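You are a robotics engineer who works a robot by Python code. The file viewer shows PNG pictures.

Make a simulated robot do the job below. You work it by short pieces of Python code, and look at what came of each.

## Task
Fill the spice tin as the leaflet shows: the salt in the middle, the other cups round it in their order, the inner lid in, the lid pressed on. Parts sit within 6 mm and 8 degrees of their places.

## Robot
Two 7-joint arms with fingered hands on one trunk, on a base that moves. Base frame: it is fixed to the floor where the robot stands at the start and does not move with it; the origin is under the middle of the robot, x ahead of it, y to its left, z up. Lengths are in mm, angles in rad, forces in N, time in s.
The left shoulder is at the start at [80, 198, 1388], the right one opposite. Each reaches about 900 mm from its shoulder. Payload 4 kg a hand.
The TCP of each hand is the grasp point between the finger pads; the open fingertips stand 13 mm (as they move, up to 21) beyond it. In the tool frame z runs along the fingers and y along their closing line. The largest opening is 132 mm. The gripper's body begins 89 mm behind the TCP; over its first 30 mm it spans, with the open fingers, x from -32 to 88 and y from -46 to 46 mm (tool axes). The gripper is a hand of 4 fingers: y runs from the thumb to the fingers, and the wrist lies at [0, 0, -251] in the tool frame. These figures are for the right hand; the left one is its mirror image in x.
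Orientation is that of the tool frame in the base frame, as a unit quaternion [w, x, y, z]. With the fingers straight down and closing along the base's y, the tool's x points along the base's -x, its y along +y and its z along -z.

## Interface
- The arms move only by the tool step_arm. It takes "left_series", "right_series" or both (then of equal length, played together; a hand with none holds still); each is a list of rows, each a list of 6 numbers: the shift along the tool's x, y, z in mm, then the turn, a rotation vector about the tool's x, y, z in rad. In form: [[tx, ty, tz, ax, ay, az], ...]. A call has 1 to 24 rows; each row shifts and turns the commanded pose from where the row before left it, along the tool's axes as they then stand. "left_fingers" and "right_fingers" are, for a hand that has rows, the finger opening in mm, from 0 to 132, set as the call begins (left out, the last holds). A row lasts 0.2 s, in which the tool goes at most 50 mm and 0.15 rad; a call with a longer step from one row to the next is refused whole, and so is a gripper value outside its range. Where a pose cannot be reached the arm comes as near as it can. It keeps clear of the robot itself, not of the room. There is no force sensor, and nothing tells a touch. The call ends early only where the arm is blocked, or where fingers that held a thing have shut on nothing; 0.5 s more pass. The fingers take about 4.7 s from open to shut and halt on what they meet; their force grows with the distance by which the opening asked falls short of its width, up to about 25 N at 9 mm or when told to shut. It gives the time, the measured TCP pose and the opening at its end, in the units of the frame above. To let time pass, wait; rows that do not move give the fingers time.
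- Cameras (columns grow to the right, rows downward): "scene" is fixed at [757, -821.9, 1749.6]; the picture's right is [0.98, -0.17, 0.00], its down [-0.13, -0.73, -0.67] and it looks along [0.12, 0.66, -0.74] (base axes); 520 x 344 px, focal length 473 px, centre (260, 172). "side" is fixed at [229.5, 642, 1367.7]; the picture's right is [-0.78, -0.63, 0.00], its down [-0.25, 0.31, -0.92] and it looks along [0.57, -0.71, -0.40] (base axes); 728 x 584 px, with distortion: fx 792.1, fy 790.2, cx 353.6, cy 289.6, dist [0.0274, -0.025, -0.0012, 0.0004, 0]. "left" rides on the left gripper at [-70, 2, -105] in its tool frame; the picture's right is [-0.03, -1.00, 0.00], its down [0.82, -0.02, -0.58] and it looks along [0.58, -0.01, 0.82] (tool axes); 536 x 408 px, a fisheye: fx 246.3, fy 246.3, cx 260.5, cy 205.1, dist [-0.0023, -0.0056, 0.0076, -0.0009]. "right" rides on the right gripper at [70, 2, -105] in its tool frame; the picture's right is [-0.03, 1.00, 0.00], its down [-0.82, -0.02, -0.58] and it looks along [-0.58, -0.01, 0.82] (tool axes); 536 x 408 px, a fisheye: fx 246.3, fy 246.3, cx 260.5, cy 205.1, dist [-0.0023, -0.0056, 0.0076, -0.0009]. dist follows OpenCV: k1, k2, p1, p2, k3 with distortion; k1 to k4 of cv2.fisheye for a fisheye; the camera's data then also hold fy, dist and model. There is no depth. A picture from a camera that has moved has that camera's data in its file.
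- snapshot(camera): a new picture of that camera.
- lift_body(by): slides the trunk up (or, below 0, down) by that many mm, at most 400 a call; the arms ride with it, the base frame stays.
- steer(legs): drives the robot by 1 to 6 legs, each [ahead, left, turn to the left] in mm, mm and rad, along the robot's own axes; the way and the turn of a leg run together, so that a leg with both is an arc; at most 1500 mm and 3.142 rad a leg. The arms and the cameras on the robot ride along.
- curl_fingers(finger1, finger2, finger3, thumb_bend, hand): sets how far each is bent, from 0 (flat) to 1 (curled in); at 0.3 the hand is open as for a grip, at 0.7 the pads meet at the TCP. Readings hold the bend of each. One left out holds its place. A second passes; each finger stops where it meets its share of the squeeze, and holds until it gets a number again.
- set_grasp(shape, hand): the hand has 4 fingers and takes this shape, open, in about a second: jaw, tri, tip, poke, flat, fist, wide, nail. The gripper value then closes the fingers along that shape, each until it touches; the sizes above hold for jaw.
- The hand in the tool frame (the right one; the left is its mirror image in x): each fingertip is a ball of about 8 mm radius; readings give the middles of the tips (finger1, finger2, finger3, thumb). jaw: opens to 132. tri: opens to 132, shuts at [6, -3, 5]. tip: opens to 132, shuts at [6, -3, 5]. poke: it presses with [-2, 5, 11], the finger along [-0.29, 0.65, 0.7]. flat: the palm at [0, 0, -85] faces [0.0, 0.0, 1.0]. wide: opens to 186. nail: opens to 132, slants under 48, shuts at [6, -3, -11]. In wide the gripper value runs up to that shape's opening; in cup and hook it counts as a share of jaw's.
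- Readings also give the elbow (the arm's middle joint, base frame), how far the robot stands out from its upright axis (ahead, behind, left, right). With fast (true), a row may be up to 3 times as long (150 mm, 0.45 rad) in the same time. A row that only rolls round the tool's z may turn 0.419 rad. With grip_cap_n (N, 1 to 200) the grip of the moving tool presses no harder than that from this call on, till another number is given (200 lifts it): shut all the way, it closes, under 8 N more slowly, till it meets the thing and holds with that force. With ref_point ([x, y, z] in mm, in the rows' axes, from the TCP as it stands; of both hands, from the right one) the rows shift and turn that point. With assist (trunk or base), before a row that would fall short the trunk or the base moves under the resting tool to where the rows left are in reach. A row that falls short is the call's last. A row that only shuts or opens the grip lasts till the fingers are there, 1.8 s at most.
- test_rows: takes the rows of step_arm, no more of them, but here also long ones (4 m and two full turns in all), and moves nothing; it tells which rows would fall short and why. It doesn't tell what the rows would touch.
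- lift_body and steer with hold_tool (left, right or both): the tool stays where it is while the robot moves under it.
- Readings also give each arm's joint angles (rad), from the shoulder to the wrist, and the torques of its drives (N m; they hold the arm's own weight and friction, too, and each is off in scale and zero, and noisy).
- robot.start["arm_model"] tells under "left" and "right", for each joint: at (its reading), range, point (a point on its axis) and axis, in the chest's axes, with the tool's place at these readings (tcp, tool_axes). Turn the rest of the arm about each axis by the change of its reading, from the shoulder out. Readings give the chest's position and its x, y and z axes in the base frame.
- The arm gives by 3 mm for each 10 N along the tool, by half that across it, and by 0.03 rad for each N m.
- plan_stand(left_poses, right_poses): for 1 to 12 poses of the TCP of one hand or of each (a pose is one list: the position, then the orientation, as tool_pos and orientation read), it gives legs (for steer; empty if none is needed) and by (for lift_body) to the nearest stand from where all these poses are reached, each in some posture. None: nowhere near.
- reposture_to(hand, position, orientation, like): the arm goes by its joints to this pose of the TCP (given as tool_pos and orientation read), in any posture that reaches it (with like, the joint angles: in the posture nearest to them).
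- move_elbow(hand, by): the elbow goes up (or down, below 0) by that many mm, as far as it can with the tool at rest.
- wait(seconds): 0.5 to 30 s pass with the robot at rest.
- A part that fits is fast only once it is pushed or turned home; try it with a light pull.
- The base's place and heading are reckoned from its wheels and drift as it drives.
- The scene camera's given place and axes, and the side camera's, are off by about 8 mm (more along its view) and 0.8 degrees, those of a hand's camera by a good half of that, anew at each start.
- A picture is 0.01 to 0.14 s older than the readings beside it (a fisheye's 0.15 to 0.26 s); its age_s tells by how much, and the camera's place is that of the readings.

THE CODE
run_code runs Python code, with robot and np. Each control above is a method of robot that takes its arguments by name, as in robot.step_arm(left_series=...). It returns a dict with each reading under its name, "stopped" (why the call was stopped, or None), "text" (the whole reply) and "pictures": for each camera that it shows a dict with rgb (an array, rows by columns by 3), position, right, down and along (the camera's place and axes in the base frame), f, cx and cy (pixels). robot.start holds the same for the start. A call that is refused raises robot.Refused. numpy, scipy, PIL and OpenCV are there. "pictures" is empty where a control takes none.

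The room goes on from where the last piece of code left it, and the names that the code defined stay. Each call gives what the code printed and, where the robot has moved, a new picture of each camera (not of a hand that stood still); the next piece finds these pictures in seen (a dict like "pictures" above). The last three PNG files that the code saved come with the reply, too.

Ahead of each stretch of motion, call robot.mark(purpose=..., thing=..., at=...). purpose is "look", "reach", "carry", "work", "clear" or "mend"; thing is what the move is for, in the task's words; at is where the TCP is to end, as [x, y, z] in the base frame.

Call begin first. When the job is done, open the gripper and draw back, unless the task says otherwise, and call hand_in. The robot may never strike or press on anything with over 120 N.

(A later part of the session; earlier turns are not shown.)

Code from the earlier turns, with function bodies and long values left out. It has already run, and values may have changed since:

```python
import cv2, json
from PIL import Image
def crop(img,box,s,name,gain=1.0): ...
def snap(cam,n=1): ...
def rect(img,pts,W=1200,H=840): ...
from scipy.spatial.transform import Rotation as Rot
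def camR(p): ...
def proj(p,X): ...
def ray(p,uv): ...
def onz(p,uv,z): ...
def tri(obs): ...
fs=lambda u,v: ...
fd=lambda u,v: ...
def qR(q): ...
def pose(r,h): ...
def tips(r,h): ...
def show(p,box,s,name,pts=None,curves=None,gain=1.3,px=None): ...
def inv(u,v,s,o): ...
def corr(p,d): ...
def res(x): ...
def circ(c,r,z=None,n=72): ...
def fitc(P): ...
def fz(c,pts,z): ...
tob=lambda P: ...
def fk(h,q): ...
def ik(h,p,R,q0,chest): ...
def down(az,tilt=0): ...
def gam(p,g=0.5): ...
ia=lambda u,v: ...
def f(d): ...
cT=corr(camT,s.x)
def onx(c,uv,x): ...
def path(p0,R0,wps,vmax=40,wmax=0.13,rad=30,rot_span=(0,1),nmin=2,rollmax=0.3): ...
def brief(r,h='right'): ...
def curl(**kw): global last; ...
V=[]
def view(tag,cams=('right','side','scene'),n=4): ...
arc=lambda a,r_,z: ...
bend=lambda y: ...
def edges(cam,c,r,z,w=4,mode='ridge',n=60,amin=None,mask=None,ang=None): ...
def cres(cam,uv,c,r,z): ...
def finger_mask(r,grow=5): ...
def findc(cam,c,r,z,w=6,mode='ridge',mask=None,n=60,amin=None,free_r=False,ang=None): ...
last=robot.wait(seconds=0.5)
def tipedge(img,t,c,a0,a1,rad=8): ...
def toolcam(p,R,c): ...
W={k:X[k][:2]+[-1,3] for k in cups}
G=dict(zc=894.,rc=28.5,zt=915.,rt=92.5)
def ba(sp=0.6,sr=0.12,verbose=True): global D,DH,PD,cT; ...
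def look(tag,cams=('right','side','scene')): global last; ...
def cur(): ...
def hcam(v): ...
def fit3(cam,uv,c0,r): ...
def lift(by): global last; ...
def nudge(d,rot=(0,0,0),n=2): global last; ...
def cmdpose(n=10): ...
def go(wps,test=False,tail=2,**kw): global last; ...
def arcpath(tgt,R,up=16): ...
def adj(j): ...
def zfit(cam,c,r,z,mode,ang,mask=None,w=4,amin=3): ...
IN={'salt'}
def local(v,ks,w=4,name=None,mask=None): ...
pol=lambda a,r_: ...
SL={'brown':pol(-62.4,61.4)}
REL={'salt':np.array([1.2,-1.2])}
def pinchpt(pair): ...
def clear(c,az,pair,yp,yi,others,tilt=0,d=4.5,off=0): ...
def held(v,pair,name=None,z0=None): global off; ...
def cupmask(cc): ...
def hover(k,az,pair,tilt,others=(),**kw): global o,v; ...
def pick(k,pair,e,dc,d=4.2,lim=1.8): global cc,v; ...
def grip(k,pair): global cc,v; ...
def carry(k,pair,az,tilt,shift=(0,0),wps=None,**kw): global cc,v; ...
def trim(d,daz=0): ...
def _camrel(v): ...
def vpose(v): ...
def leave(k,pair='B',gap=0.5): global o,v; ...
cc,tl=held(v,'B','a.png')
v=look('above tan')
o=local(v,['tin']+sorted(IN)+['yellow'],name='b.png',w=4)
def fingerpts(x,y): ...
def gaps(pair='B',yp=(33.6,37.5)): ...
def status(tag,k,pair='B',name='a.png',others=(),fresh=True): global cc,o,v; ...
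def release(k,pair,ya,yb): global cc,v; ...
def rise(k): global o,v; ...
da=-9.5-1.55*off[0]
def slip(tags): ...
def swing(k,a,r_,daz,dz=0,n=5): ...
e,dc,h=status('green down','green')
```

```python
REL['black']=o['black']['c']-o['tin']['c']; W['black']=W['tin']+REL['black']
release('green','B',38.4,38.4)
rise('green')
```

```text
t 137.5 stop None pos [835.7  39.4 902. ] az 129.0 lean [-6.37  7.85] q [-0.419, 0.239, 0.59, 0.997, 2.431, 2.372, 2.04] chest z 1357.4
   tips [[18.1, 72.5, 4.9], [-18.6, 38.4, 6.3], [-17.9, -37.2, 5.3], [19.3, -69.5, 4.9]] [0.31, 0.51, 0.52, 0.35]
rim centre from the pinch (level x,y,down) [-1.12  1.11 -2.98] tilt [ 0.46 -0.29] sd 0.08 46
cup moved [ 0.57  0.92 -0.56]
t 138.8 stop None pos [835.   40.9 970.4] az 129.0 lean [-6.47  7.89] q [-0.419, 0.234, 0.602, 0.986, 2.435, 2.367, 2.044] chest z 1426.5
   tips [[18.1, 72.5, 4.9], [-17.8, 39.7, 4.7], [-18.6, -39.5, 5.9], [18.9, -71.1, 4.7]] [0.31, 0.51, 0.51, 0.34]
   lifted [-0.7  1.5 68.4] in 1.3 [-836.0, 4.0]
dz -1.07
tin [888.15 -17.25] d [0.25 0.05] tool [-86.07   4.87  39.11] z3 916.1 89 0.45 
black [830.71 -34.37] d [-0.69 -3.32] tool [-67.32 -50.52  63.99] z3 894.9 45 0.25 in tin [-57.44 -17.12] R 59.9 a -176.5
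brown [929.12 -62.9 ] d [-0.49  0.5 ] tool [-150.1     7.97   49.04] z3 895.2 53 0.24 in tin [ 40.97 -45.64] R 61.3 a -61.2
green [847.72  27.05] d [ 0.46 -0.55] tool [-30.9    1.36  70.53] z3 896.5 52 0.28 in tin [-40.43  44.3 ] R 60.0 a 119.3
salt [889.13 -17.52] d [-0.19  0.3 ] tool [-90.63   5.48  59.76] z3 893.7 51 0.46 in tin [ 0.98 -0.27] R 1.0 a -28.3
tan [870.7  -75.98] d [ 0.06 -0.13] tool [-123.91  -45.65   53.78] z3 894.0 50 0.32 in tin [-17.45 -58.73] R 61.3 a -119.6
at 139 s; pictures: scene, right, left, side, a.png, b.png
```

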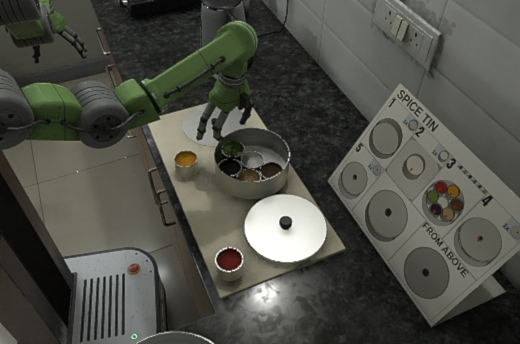

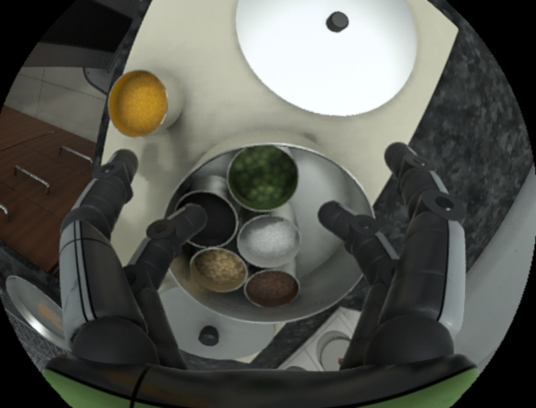

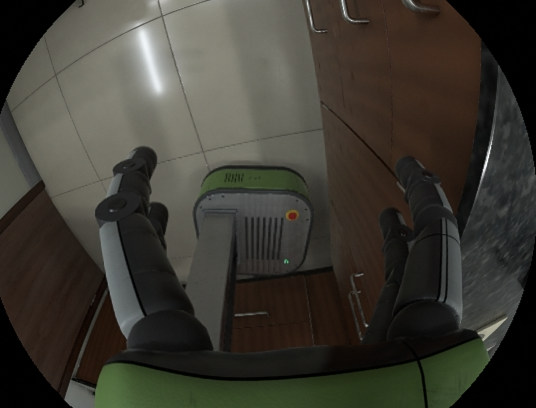

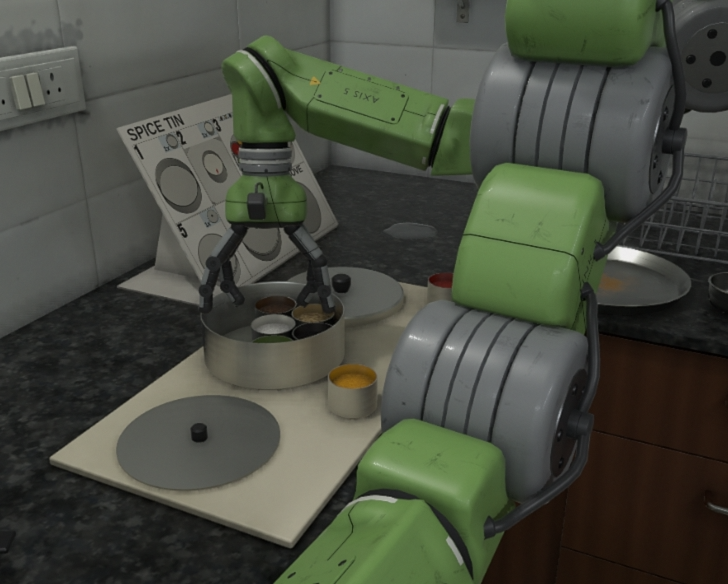

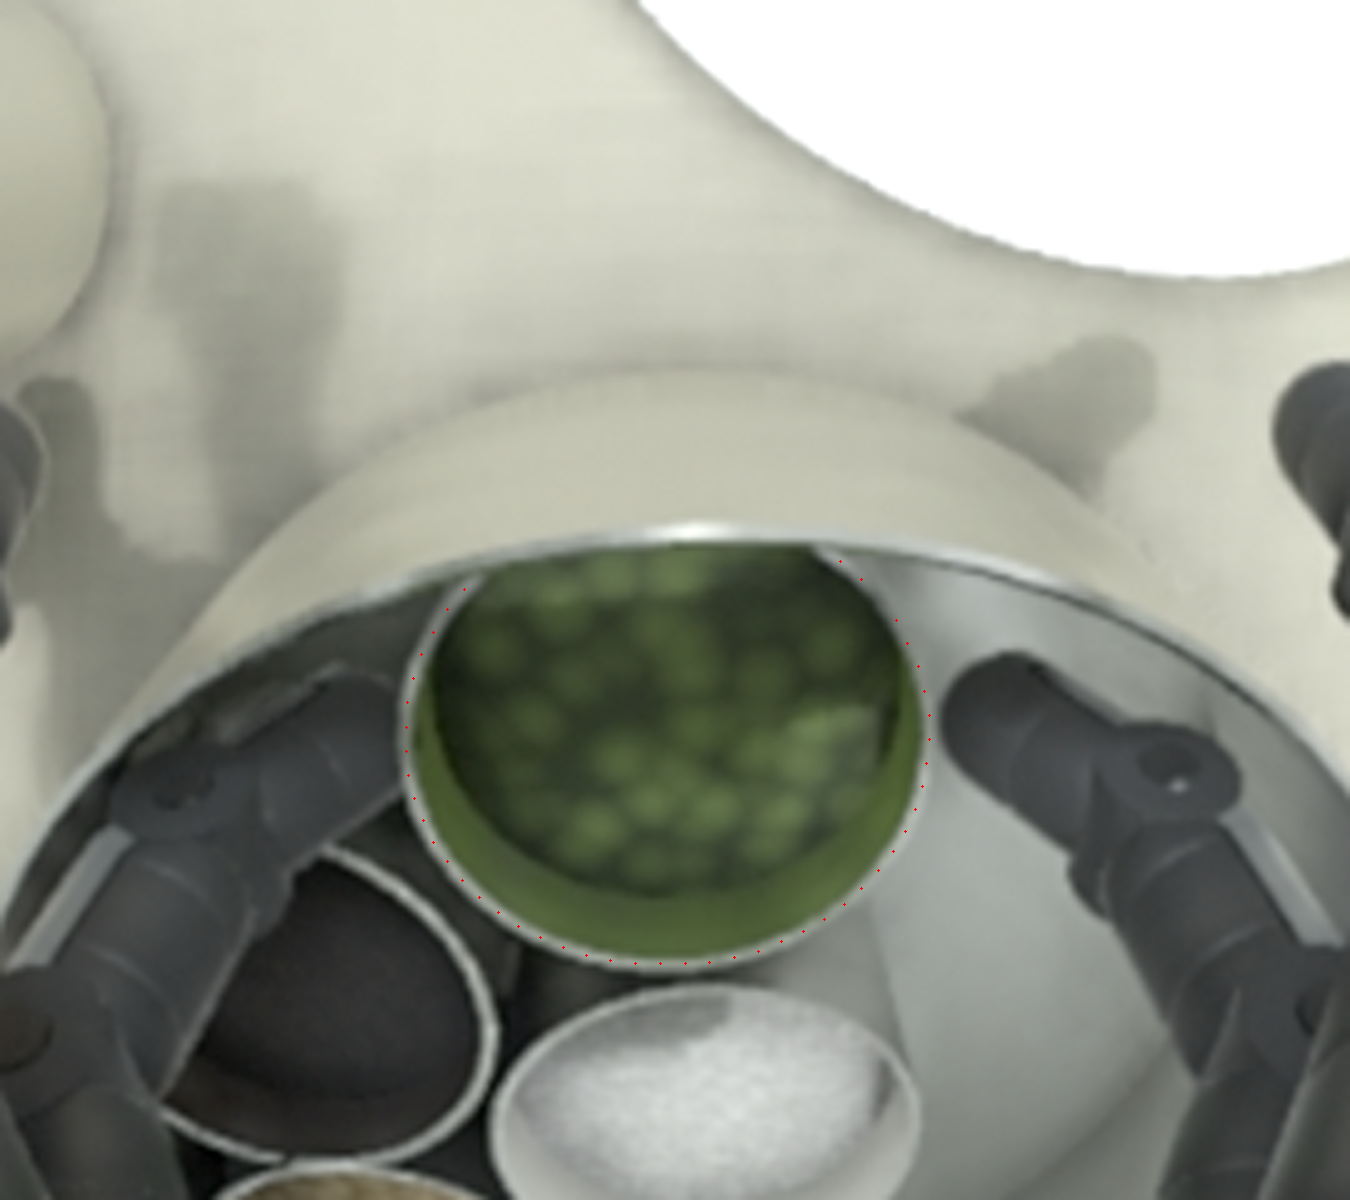

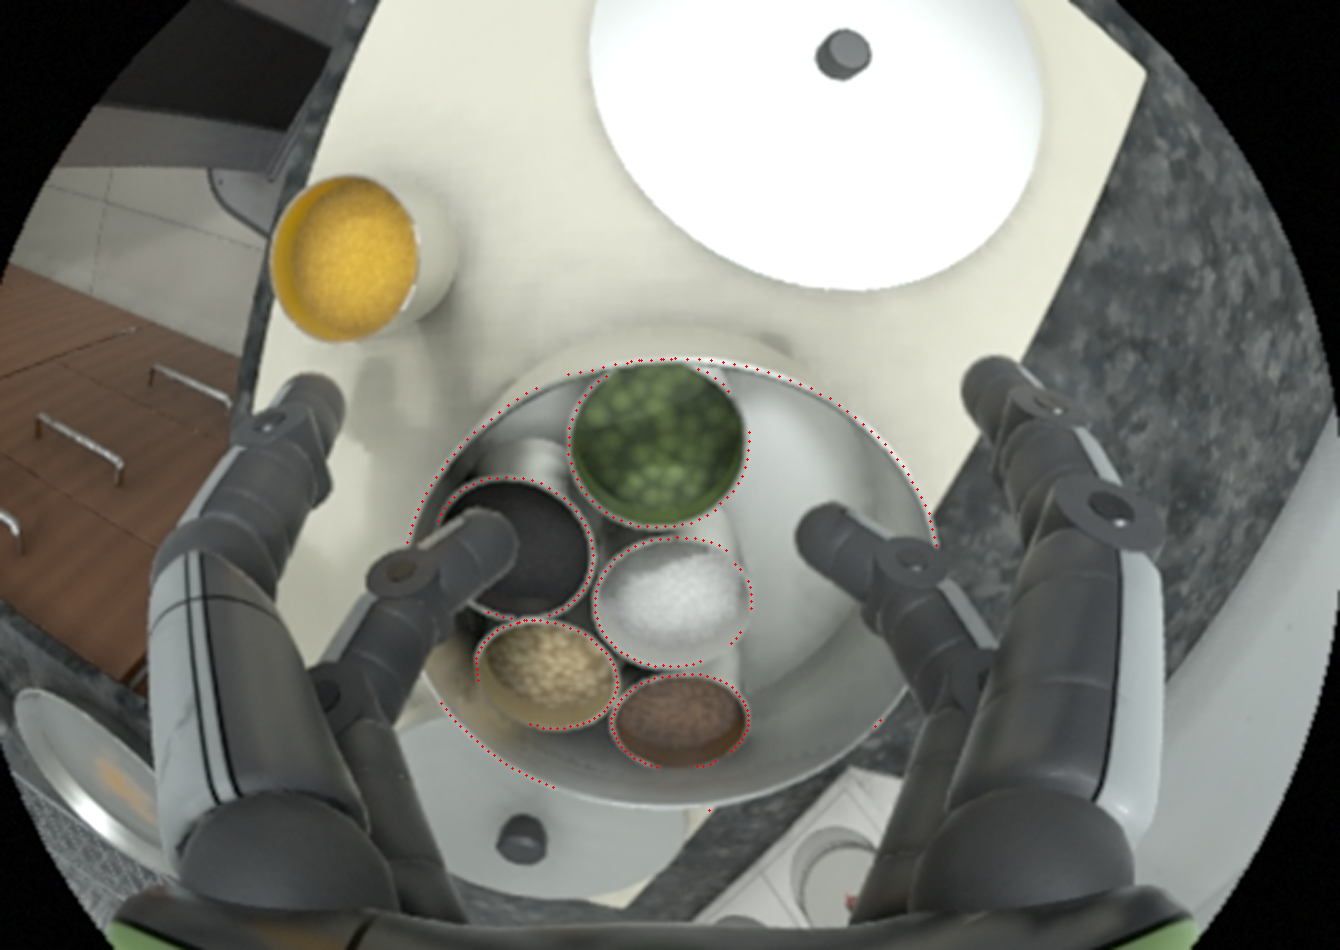

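```python
REL['salt']=np.array([1.2,-0.5])
robot.mark(purpose='reach',thing='red cup',at=[801,-275,897])
curl(finger2=bend(71),finger3=bend(71),finger1=bend(44),thumb_bend=bend(44))
if last['right_fingertips'][0][1]>50 or last['right_fingertips'][3][1]<-50: curl(finger1=bend(44),thumb_bend=bend(44))
CURK='red'
e,dc=hover('red',235,'A',10,['tin'])
```

```text
t 140.1 stop None pos [835.   40.6 970.7] az 129.0 lean [-6.37  7.85] q [-0.419, 0.232, 0.604, 0.986, 2.433, 2.368, 2.042] chest z 1426.5
   tips [[18.3, 47.8, 6.1], [-17.4, 63.8, 7.3], [-17.3, -65.4, 6.3], [19.1, -45.0, 5.1]] [0.45, 0.36, 0.35, 0.44]
t 144.0 stop None pos [ 803.5 -275.7  972.8] az 235.0 lean [5.69 8.11] q [0.305, -0.389, 1.15, 1.077, 2.513, 2.234, -0.449] chest z 1426.1
   tips [[18.0, 43.8, 6.5], [-17.8, 72.0, 5.8], [-17.4, -72.2, 6.7], [18.9, -44.7, 5.0]] [0.48, 0.31, 0.31, 0.43]
   rows 19 err [0.56 1.04 0.25]
dz -1.26
red [ 794.34 -290.16] d [1.08 0.39] tool [31.06 -0.96 77.35] z3 892.1 60 0.24 
tin [888.91 -17.23] d [1.01 0.07] tool [-246.68   78.42  101.39] z3 915.1 130 0.44 
cup from pinch [ 0.4  -1.01 73.52] cmd-meas [ 1.37  0.21 -0.99]
at 145 s; pictures: scene, right, side, a.png
```

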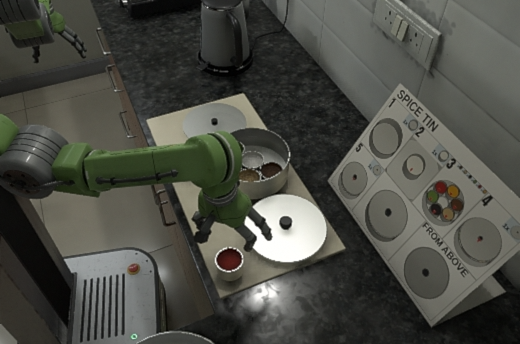

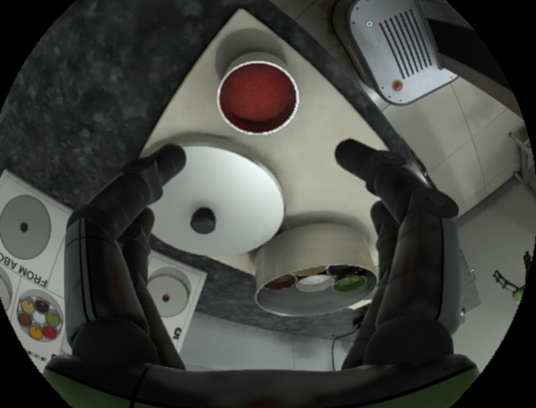

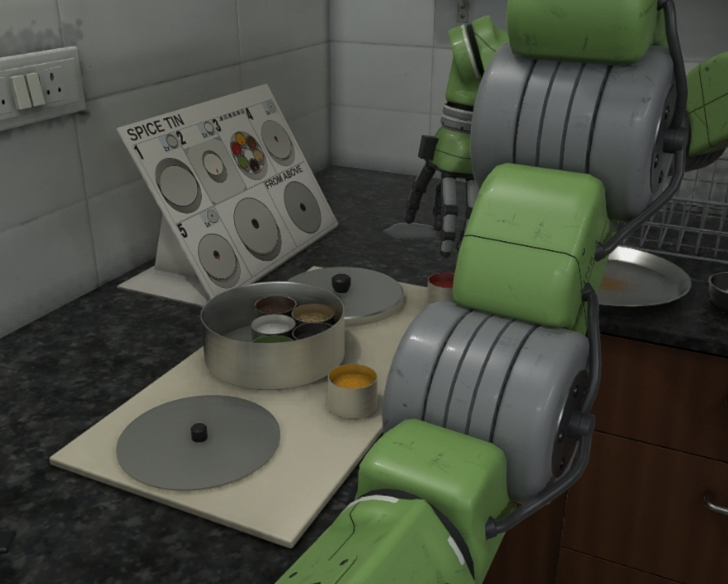

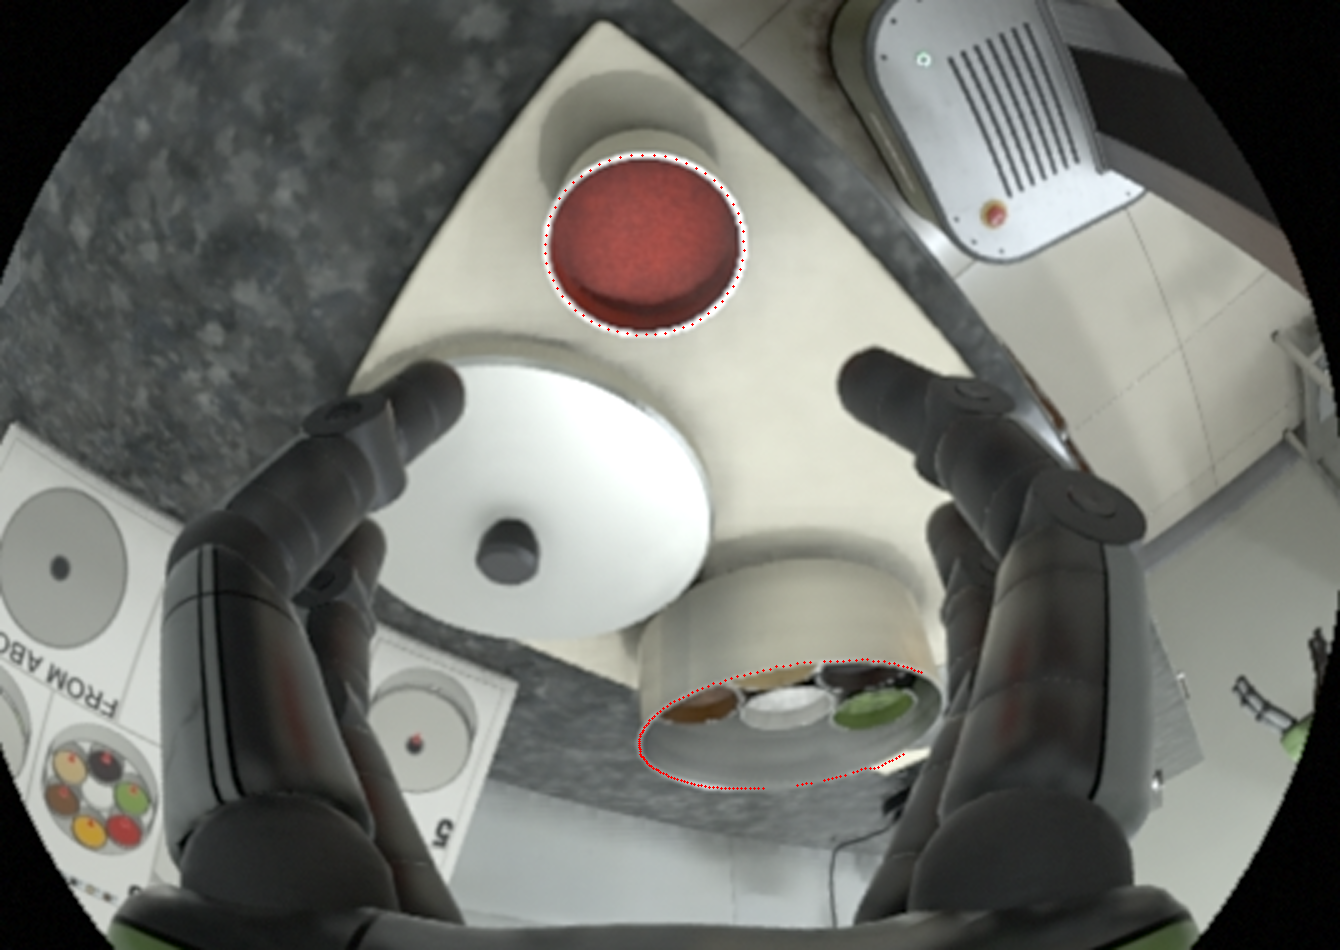

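```python
SL['red']=pol(58.7,60.4)
pick('red','A',e,dc,d=4.8,lim=2.2)
da=-9.5+1.55*(off[0]-0.4); print('da',da)
e,dc,h=carry('red','A',13.1+59+180+da,10); gaps('A')
```

```text
t 146.1 stop None pos [ 802.6 -276.9  894.4] az 235.0 lean [5.49 8.  ] q [0.305, -0.386, 1.147, 1.079, 2.512, 2.234, -0.449] chest z 1347.4
   tips [[18.0, 43.8, 6.5], [-17.8, 72.0, 5.8], [-17.4, -72.2, 6.7], [18.9, -44.7, 5.0]] [0.48, 0.31, 0.31, 0.43]
   lifted [ -0.9  -1.4 -78.5] in 1.6 [-756.0, 84.0]
rim centre from the pinch (level x,y,down) [-0.01 -0.07 -6.06] tilt [-0.21  0.26] sd 0.08 56
t 148.4 stop None pos [ 803.4 -274.7  895.5] az 235.1 lean [5.48 8.01] q [0.304, -0.384, 1.147, 1.079, 2.512, 2.234, -0.447] chest z 1347.4
   tips [[18.3, 42.7, 5.7], [-17.8, 72.0, 5.8], [-17.4, -72.2, 6.7], [18.5, -24.5, 3.4]] [0.49, 0.31, 0.31, 0.59]
Traceback (most recent call last):
  File "code74", line 3, in <module>
    pick('red','A',e,dc,d=4.8,lim=2.2)
    ~~~~^^^^^^^^^^^^^^^^^^^^^^^^^^^^^^
  File "code51", line 7, in pick
    grip(k,pair)
    ~~~~^^^^^^^^
  File "code51", line 11, in grip
    v=view(k+' gripped',cams=('right',)); cc,_=held(v,pair); t=last['right_fingertips']; i,j=(1,2) if pair=='B' else (0,3)
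                                               ~~~~^^^^^^^^
  File "code50", line 20, in held
    o=findc(c,c0,G['rc'],c0[2],w=7,free_r=True,amin=8); q,tl,sd_=fit3(c,o['uv'],np.r_[o['c'],c0[2]],G['rc'])
                                                                        ~^^^^^^
TypeError: 'NoneType' object is not subscriptable
at 148 s; pictures: scene, right, left, side
```

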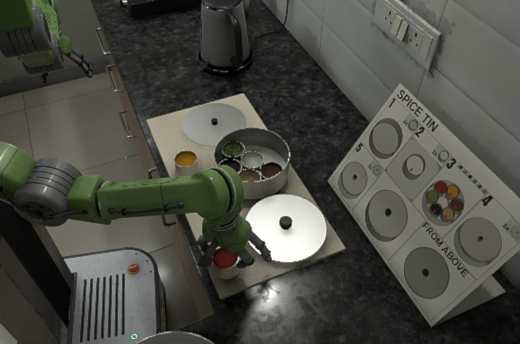

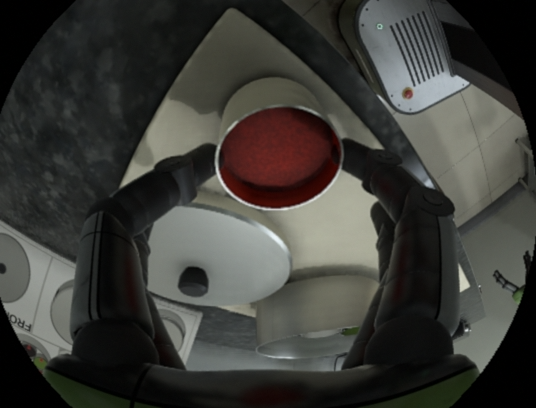

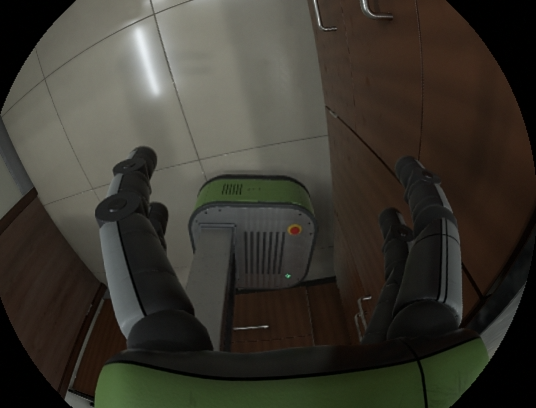

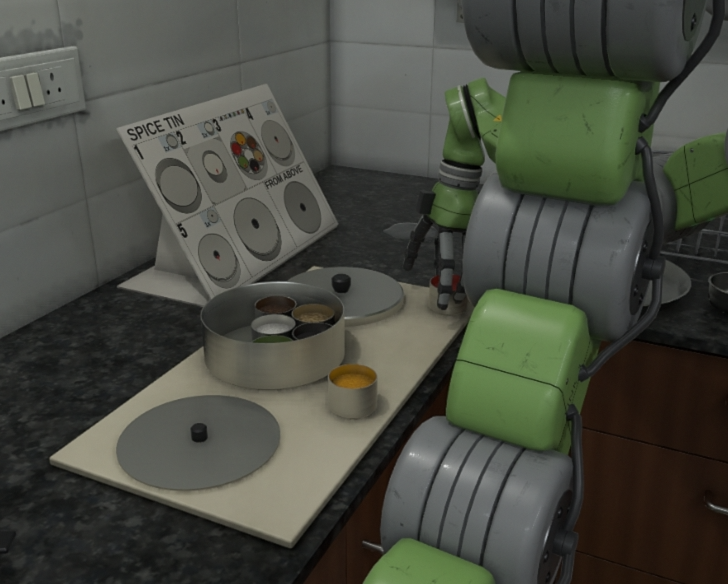

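```python
def held(v,pair,name=None,z0=None):
    global off
    f=v['r']['right_fingertips']; i,j=(1,2) if pair=='B' else (0,3); y0=(f[i][1]+f[j][1])/2 if f[i][1]-f[j][1]<76 else 0
    p,R=vpose(v); c=toolcam(np.zeros(3),R,cT); c['rgb']=v['right']['rgb']; best=None
    for dy in (0,-4,4,-8,8):
        c0=R@(pinchpt(pair)+[0,y0+dy,0])+[0,0,4.5]; o=findc(c,c0,G['rc'],c0[2],w=7,free_r=True,amin=8)
        if o and abs(o['r']-G['rc'])<1.5 and (best is None or len(o['uv'])>len(best['uv'])): best=o
        if best and len(best['uv'])>38: break
    o=best; q,tl,sd_=fit3(c,o['uv'],np.r_[o['c'],c0[2]],G['rc'])
    off=(q-R@pinchpt(pair))@down(np.degrees(np.arctan2(R[1,0],R[0,0])))
    print('rim centre from the pinch (level x,y,down)',off,'tilt',tl,'sd %.2f'%sd_,len(o['uv']))
    if name: show(gam(c,0.7),(130,70,400,310),5,name,px=o['uv'],gain=1.15)
    return q@R,tl
held(V[-1],'A')
for i in range(2):
    v=look('w',cams=('right',)); t=last['right_fingertips']; print(last['time_s'],t[0],t[3]); cc,tl=held(v,'A','a.png')
```

```text
rim centre from the pinch (level x,y,down) [-0.16  9.6  -6.98] tilt [-2.    1.56] sd 0.07 52
148.9 [18.3, 42.7, 5.7] [18.5, -24.5, 3.4]
rim centre from the pinch (level x,y,down) [-0.16  9.56 -7.15] tilt [-1.61  1.63] sd 0.07 53
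149.4 [18.3, 42.7, 5.7] [18.5, -24.5, 3.4]
rim centre from the pinch (level x,y,down) [-0.15  9.57 -7.18] tilt [-1.62  1.73] sd 0.07 54
at 149 s; pictures: scene, side, a.png
```

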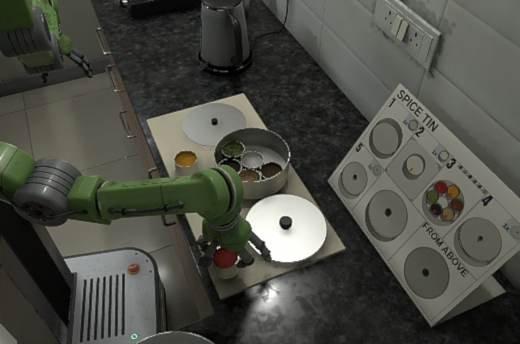

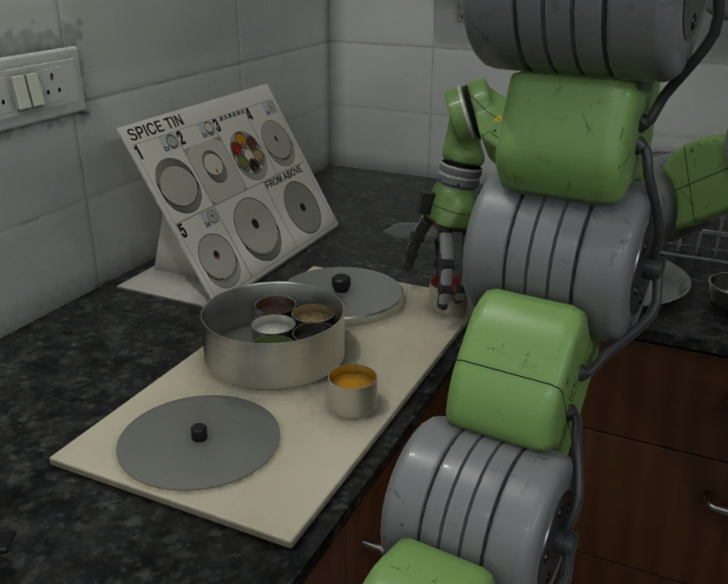

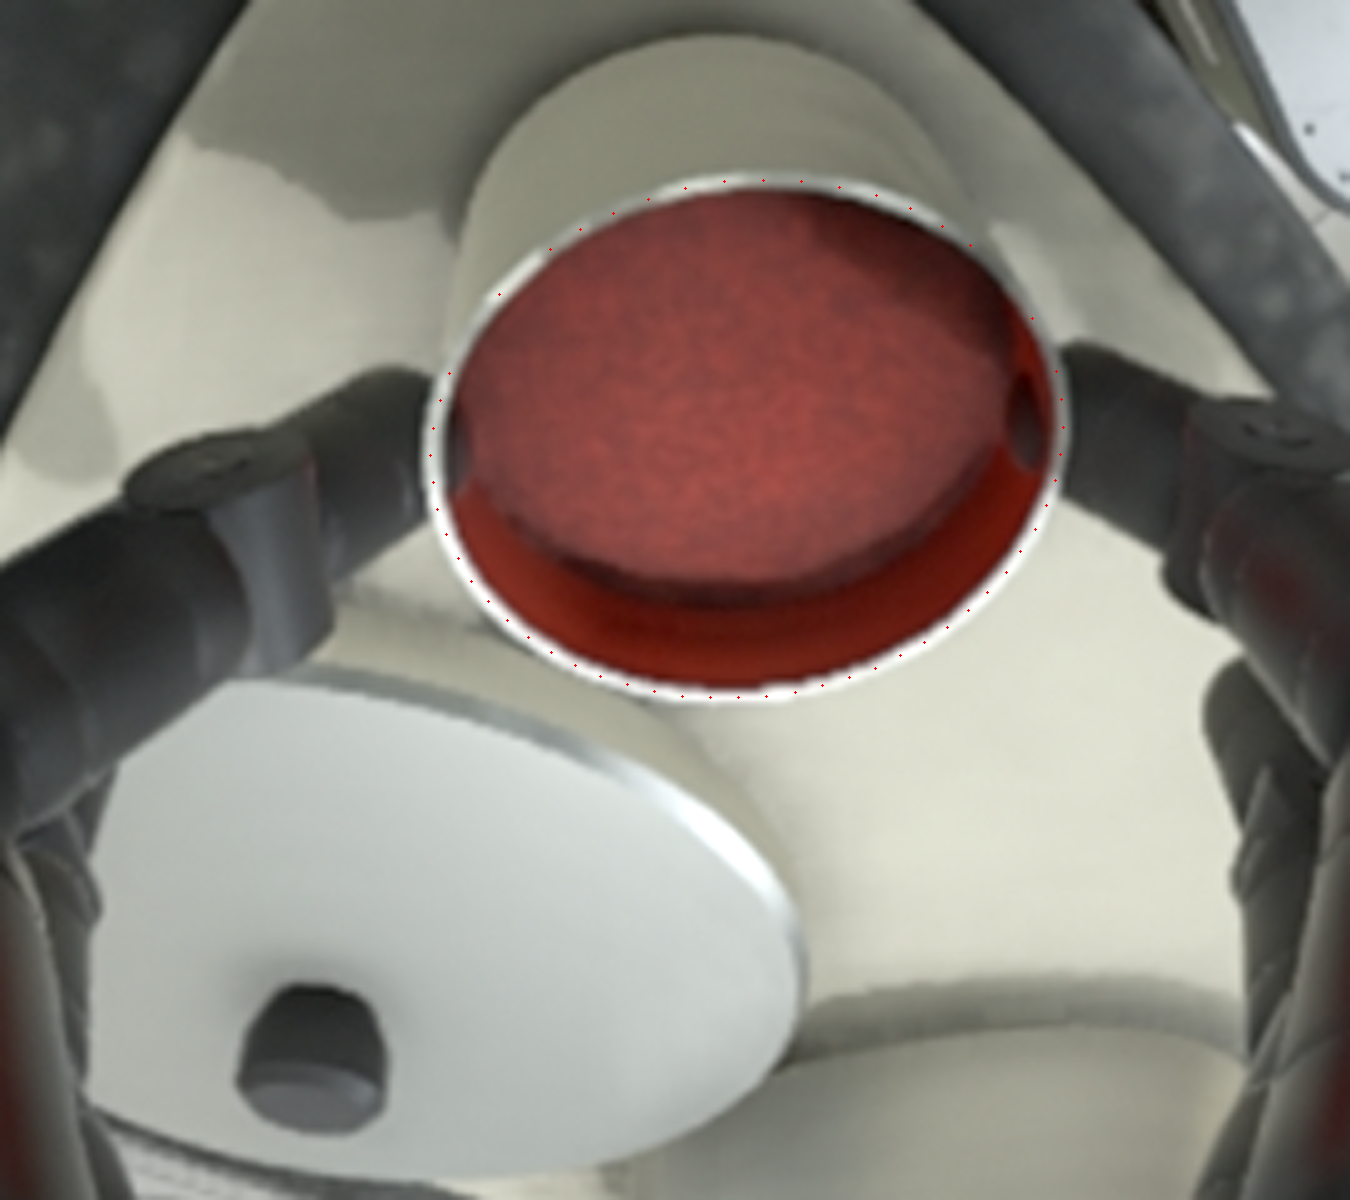

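```python
def carry(k,pair,az,tilt,shift=(0,0),via=None,**kw):
    global v,cc
    R=down(az,tilt); robot.mark(purpose='carry',thing=k+' cup',at=(np.r_[W['tin']+SL[k],896]-R@cc).tolist())
    lift(min(78,last['trunk travel left (down, up)'][1]-3))
    v=view(k+' lifted',cams=('right',)); cc,tl=held(v,pair); assert np.abs(tl).max()<4 and off[2]<-1
    if np.linalg.norm(tl)>1:
        u=R@cur()[1].T@np.r_[np.tan(np.radians(tl)),1]; R=Rot.from_rotvec(np.cross(u/np.linalg.norm(u),[0,0,1])).as_matrix()@R
    tgt=np.r_[W['tin']+SL[k]+shift,968]-R@cc
    go(arcpath(tgt,R),**{'vmax':22,'wmax':0.12,**kw})
    return status(k+' over slot',k,pair)
def gaps(pair='B',opens=(0,4.8)):
    p,R=cur(); p=p.copy(); p[:2]-=o['tin']['c']; p[2]+=896-(p+R@cc)[2]; f=last['right_fingertips']; oth=[REL[j] for j in IN]
    for i in ((1,2,0,3) if pair=='B' else (0,3,1,2)):
        out=[]
        for op in (opens if (i in (1,2))==(pair=='B') else (0,)):
            P,r_=fingerpts(18*np.sign(f[i][0]),f[i][1]+op*np.sign(f[i][1])); P=p+P@R.T
            gw=(np.hypot(np.maximum(abs(np.linalg.norm(P[:,:2],axis=1)-92.75)-0.75,0),np.maximum(P[:,2]-917.2,0))-r_).min()
            gc=min((np.hypot(np.maximum(np.linalg.norm(P[:,:2]-q,axis=1)-29,0),np.maximum(P[:,2]-896,0))-r_).min() for q in oth); out.append('cups %.1f wall %.1f'%(gc,gw))
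        print(['finger1','finger2','finger3','thumb'][i],out)
e,dc,h=carry('red','A',13.1+59+180-11,10); gaps('A')
```

```text
t 150.9 stop None pos [ 802.8 -273.9  971.7] az 234.9 lean [5.6  8.05] q [0.305, -0.398, 1.168, 1.063, 2.519, 2.224, -0.443] chest z 1425.1
   tips [[18.3, 42.7, 5.7], [-17.8, 72.0, 5.8], [-17.4, -72.2, 6.7], [18.5, -24.5, 3.4]] [0.49, 0.31, 0.31, 0.59]
   lifted [-0.5  0.6 76.2] in 1.5 [-834.0, 6.0]
rim centre from the pinch (level x,y,down) [-0.03 10.15 -6.61] tilt [-3.13  0.75] sd 0.08 41
t 156.1 stop None pos [924.5  49.2 966.5] az 240.5 lean [1.4 8.9] q [-0.386, 0.457, 0.578, 0.639, 2.649, 1.937, 0.278] chest z 1424.5
   tips [[18.3, 42.7, 5.7], [-17.8, 72.0, 5.8], [-17.4, -72.2, 6.7], [18.5, -24.5, 3.4]] [0.49, 0.31, 0.31, 0.59]
   rows 23 err [ 0.64 -0.7  -2.02]
rim centre from the pinch (level x,y,down) [-0.07  9.82 -7.28] tilt [0.03 0.25] sd 0.09 57
black not found
tan not found
dz -0.02
tin [888.39 -17.41] d [ 0.49 -0.11] tool [82.68 -3.09 37.7 ] z3 917.1 67 0.15 
brown [929.58 -63.25] d [ 0.72 -0.3 ] tool [105.29 -62.39  52.46] z3 896.4 32 0.1 in tin [ 41.19 -45.84] R 61.6 a -61.2
green [847.89  26.79] d [ 0.42 -0.21] tool [67.41 52.51 64.44] z3 895.8 56 0.12 in tin [-40.5   44.19] R 59.9 a 119.4
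salt [889.56 -18.04] d [ 0.67 -0.48] tool [85.79 -5.56 58.5 ] z3 896.2 23 0.11 in tin [ 1.17 -0.64] R 1.3 a -41.8
{'salt': (1.3, -41.8), 'brown': (61.6, -61.2), 'green': (59.9, 119.4), 'red': (60.2, 58.1)}
top-slot [ 0.53 -0.36] bottom-slot [ 0.5  -0.53] cmd-meas [-1.25  0.48  1.41] above seat 70.4 wall gap 2.9 gaps {'salt': 2.2, 'green': 3.1}
finger1 ['cups 3.4 wall 5.3', 'cups 2.6 wall 3.5']
thumb ['cups 25.9 wall 13.3', 'cups 27.7 wall 11.1']
finger2 ['cups 39.3 wall 7.8']
finger3 ['cups 73.4 wall 8.1']
at 157 s; pictures: scene, right, left, side, a.png
```

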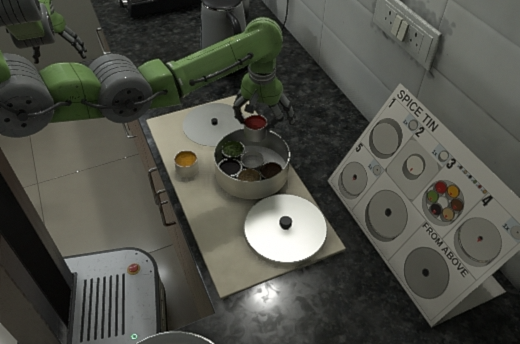

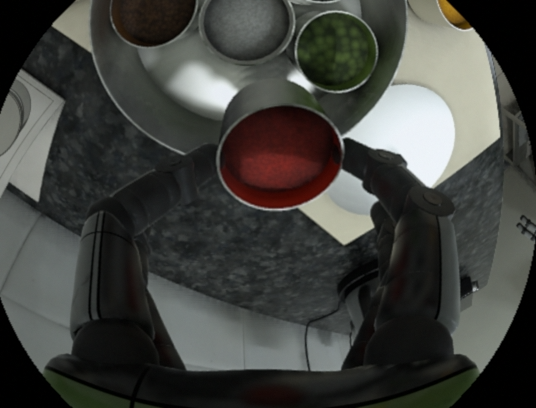

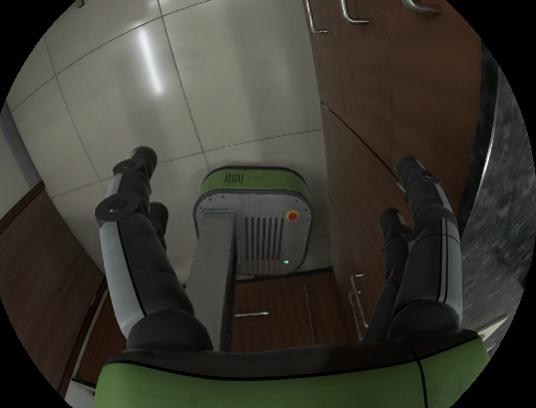

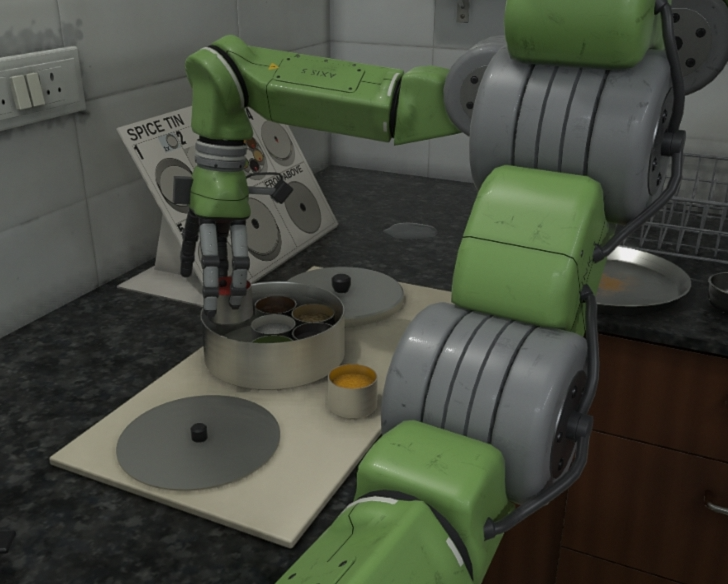

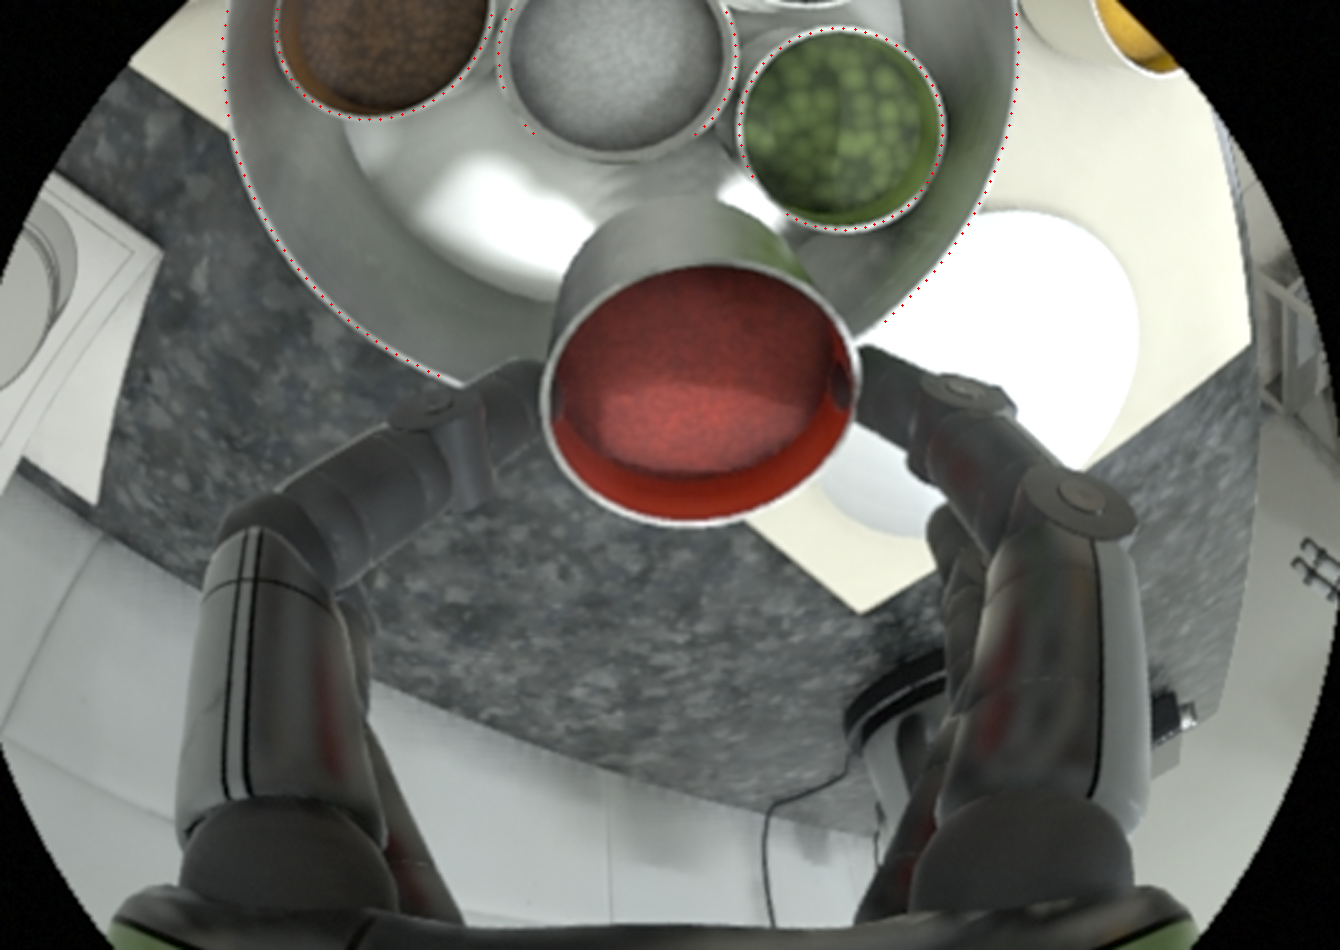

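```python
lift(-(h+dc[2]-1.7))
swing('red',62,59.7,3,dz=-1.0)
e,dc,h=status('red down','red','A'); gaps('A')
```

```text
t 158.1 stop None pos [925.1  48.9 897.6] az 240.5 lean [1.5  8.96] q [-0.386, 0.456, 0.592, 0.625, 2.651, 1.934, 0.279] chest z 1356.1
   tips [[18.3, 42.7, 5.7], [-17.8, 72.0, 5.8], [-17.4, -72.2, 6.7], [18.5, -24.5, 3.4]] [0.49, 0.31, 0.31, 0.59]
   lifted [  0.7  -0.3 -68.9] in 1.5 [-764.0, 76.0]
t 159.4 stop None pos [919.8  49.8 896.1] az 243.4 lean [0.82 8.85] q [-0.387, 0.445, 0.604, 0.623, 2.646, 1.946, 0.225] chest z 1356.1
   tips [[18.3, 42.7, 5.7], [-17.8, 72.0, 5.8], [-17.4, -72.2, 6.7], [18.5, -24.5, 3.4]] [0.49, 0.31, 0.31, 0.59]
   nudged [-5.3  0.9 -1.5] of [-4.05  0.51 -1.  ]
rim centre from the pinch (level x,y,down) [-0.07  9.85 -7.23] tilt [-0.1   0.34] sd 0.07 60
black not found
tan not found
dz -0.47
tin [887.65 -17.04] d [-0.25  0.26] tool [ 70.58   0.71 -31.25] z3 916.6 52 0.37 
brown [928.79 -62.6 ] d [-0.08  0.35] tool [ 95.79 -57.33 -16.76] z3 896.0 24 0.1 in tin [ 41.14 -45.56] R 61.4 a -61.0
green [846.39  27.05] d [-1.08  0.05] tool [52.81 55.9  -4.2 ] z3 895.3 47 0.43 in tin [-41.25  44.09] R 60.4 a 120.0
salt [888.83 -17.17] d [-0.06  0.4 ] tool [ 73.22  -1.56 -10.37] z3 895.9 21 0.21 in tin [ 1.18 -0.13] R 1.2 a -19.3
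{'salt': (1.2, -19.3), 'brown': (61.4, -61.0), 'green': (60.4, 120.0), 'red': (58.4, 61.4)}
top-slot [ 0.27 -1.42] bottom-slot [ 0.34 -1.66] cmd-meas [ 0.62  1.07 -0.1 ] above seat 0.0 wall gap 4.8 gaps {'salt': 0.4, 'green': -0.7}
finger1 ['cups -1.2 wall 6.6', 'cups -2.1 wall 4.7']
thumb ['cups 24.2 wall 14.8', 'cups 26.1 wall 12.5']
finger2 ['cups 35.0 wall 6.4']
finger3 ['cups 72.6 wall 6.7']
at 160 s; pictures: scene, right, left, side, a.png
```

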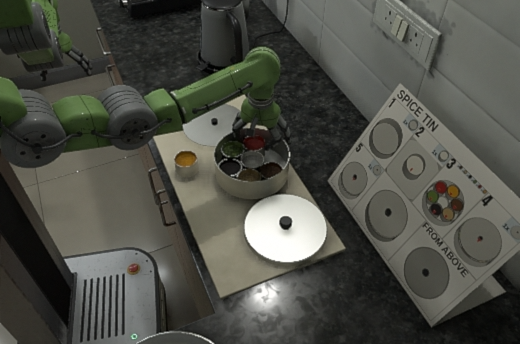

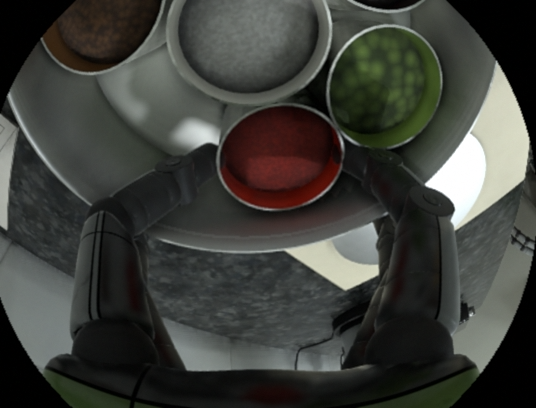

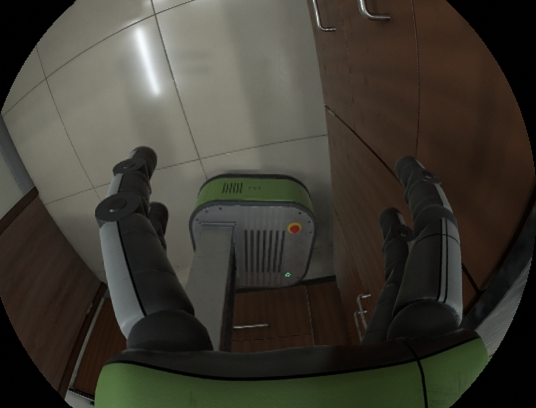

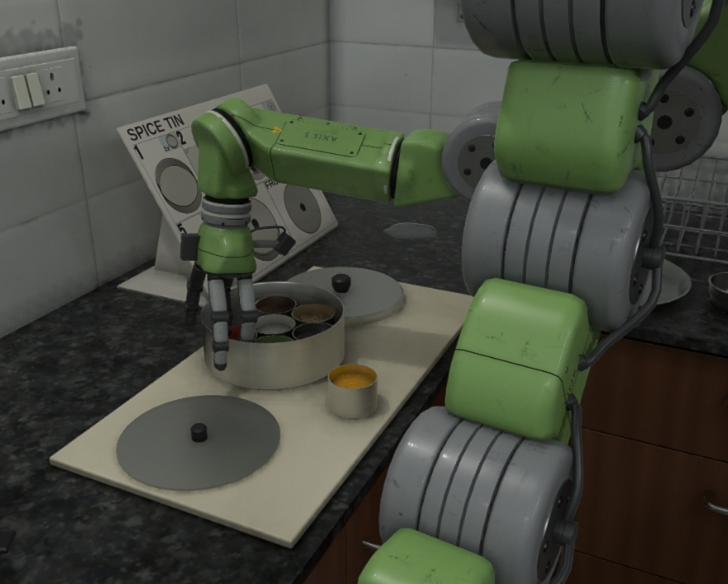

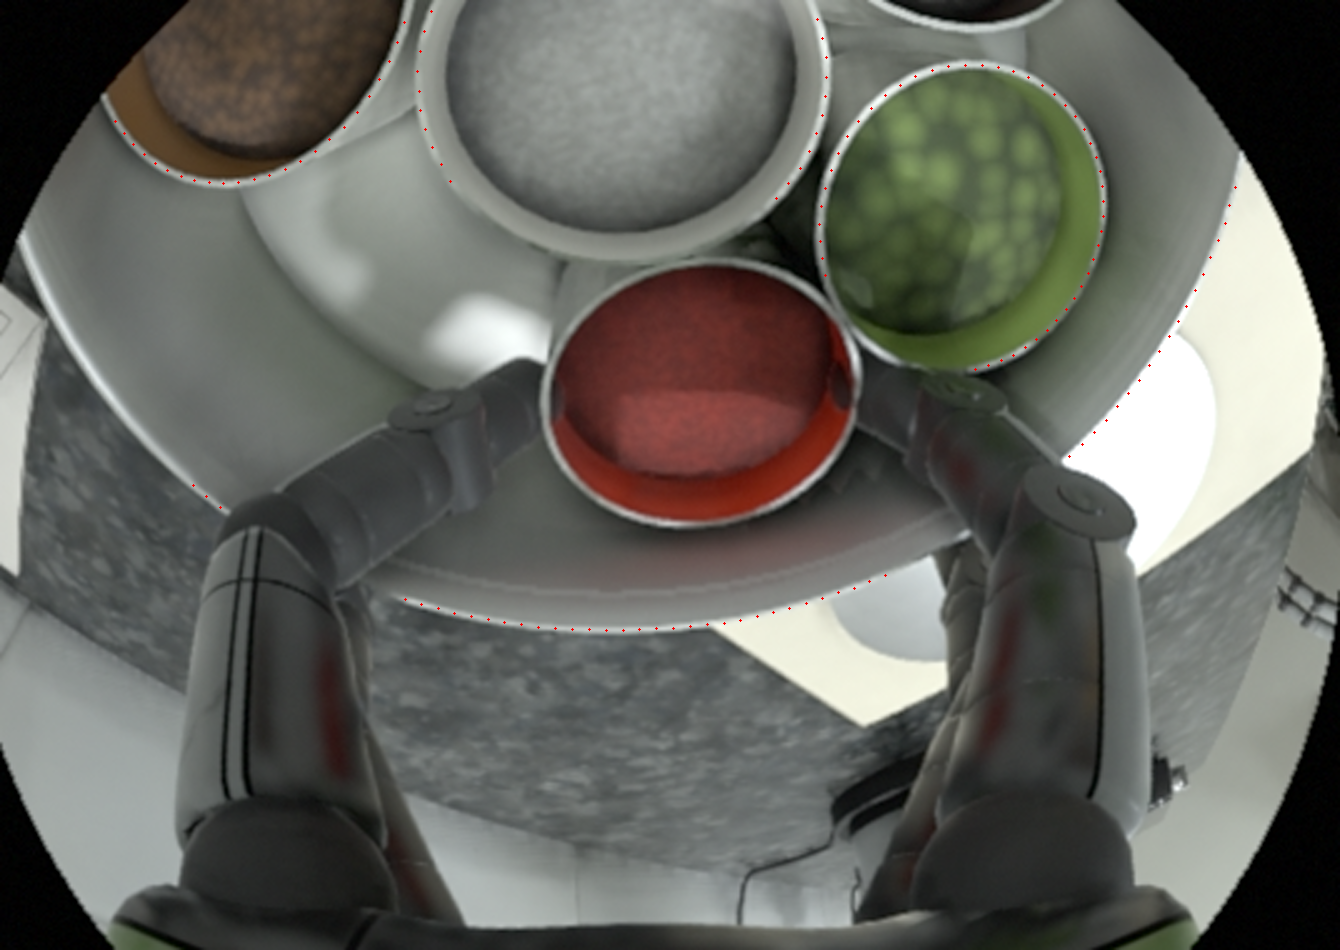

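```python
p,R=cur(); robot.mark(purpose='clear',thing='red cup',at=(p+[0,0,70]).tolist())
curl(finger1=bend(48.2),thumb_bend=bend(31.5))
e,dc,h=status('red released','red','A'); brief(last)
```

```text
t 161.2 stop None pos [919.7  49.9 896.2] az 243.5 lean [0.88 8.75] q [-0.387, 0.445, 0.604, 0.623, 2.646, 1.946, 0.225] chest z 1356.1
   tips [[18.1, 48.4, 6.0], [-17.8, 72.0, 5.8], [-17.4, -72.2, 6.7], [18.1, -32.6, 4.2]] [0.46, 0.31, 0.31, 0.55]
rim centre from the pinch (level x,y,down) [-0.15  8.92 -6.83] tilt [-0.22  0.38] sd 0.08 60
black not found
tan not found
dz -0.43
tin [887.7 -17. ] d [-0.2  0.3] tool [ 70.52   0.63 -31.02] z3 916.6 52 0.39 
brown [928.79 -62.53] d [-0.08  0.41] tool [ 95.73 -57.36 -16.53] z3 896.1 23 0.15 in tin [ 41.09 -45.53] R 61.3 a -61.0
green [843.77  26.49] d [-3.7  -0.51] tool [54.46 57.95 -4.11] z3 895.4 48 0.38 in tin [-43.93  43.49] R 61.8 a 122.2
salt [888.84 -17.1 ] d [-0.05  0.47] tool [ 73.16  -1.59 -10.14] z3 895.9 22 0.18 in tin [ 1.13 -0.1 ] R 1.1 a -18.3
{'salt': (1.1, -18.3), 'brown': (61.3, -61.0), 'green': (61.8, 122.2), 'red': (58.2, 60.6)}
top-slot [ 1.03 -1.82] bottom-slot [ 1.18 -2.08] cmd-meas [ 0.9   0.94 -0.14] above seat -0.1 wall gap 5.0 gaps {'salt': 0.2, 'green': 0.1}
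t 161.7 stop None pos [919.7  49.9 896.2] az 243.5 lean [0.88 8.75] q [-0.387, 0.445, 0.604, 0.623, 2.646, 1.946, 0.225] chest z 1356.1
   tips [[18.8, 49.0, 5.1], [-17.8, 72.0, 5.8], [-17.4, -72.2, 6.7], [19.0, -31.8, 4.9]] [0.45, 0.31, 0.31, 0.55]
at 162 s; pictures: scene, right, side, a.png
```

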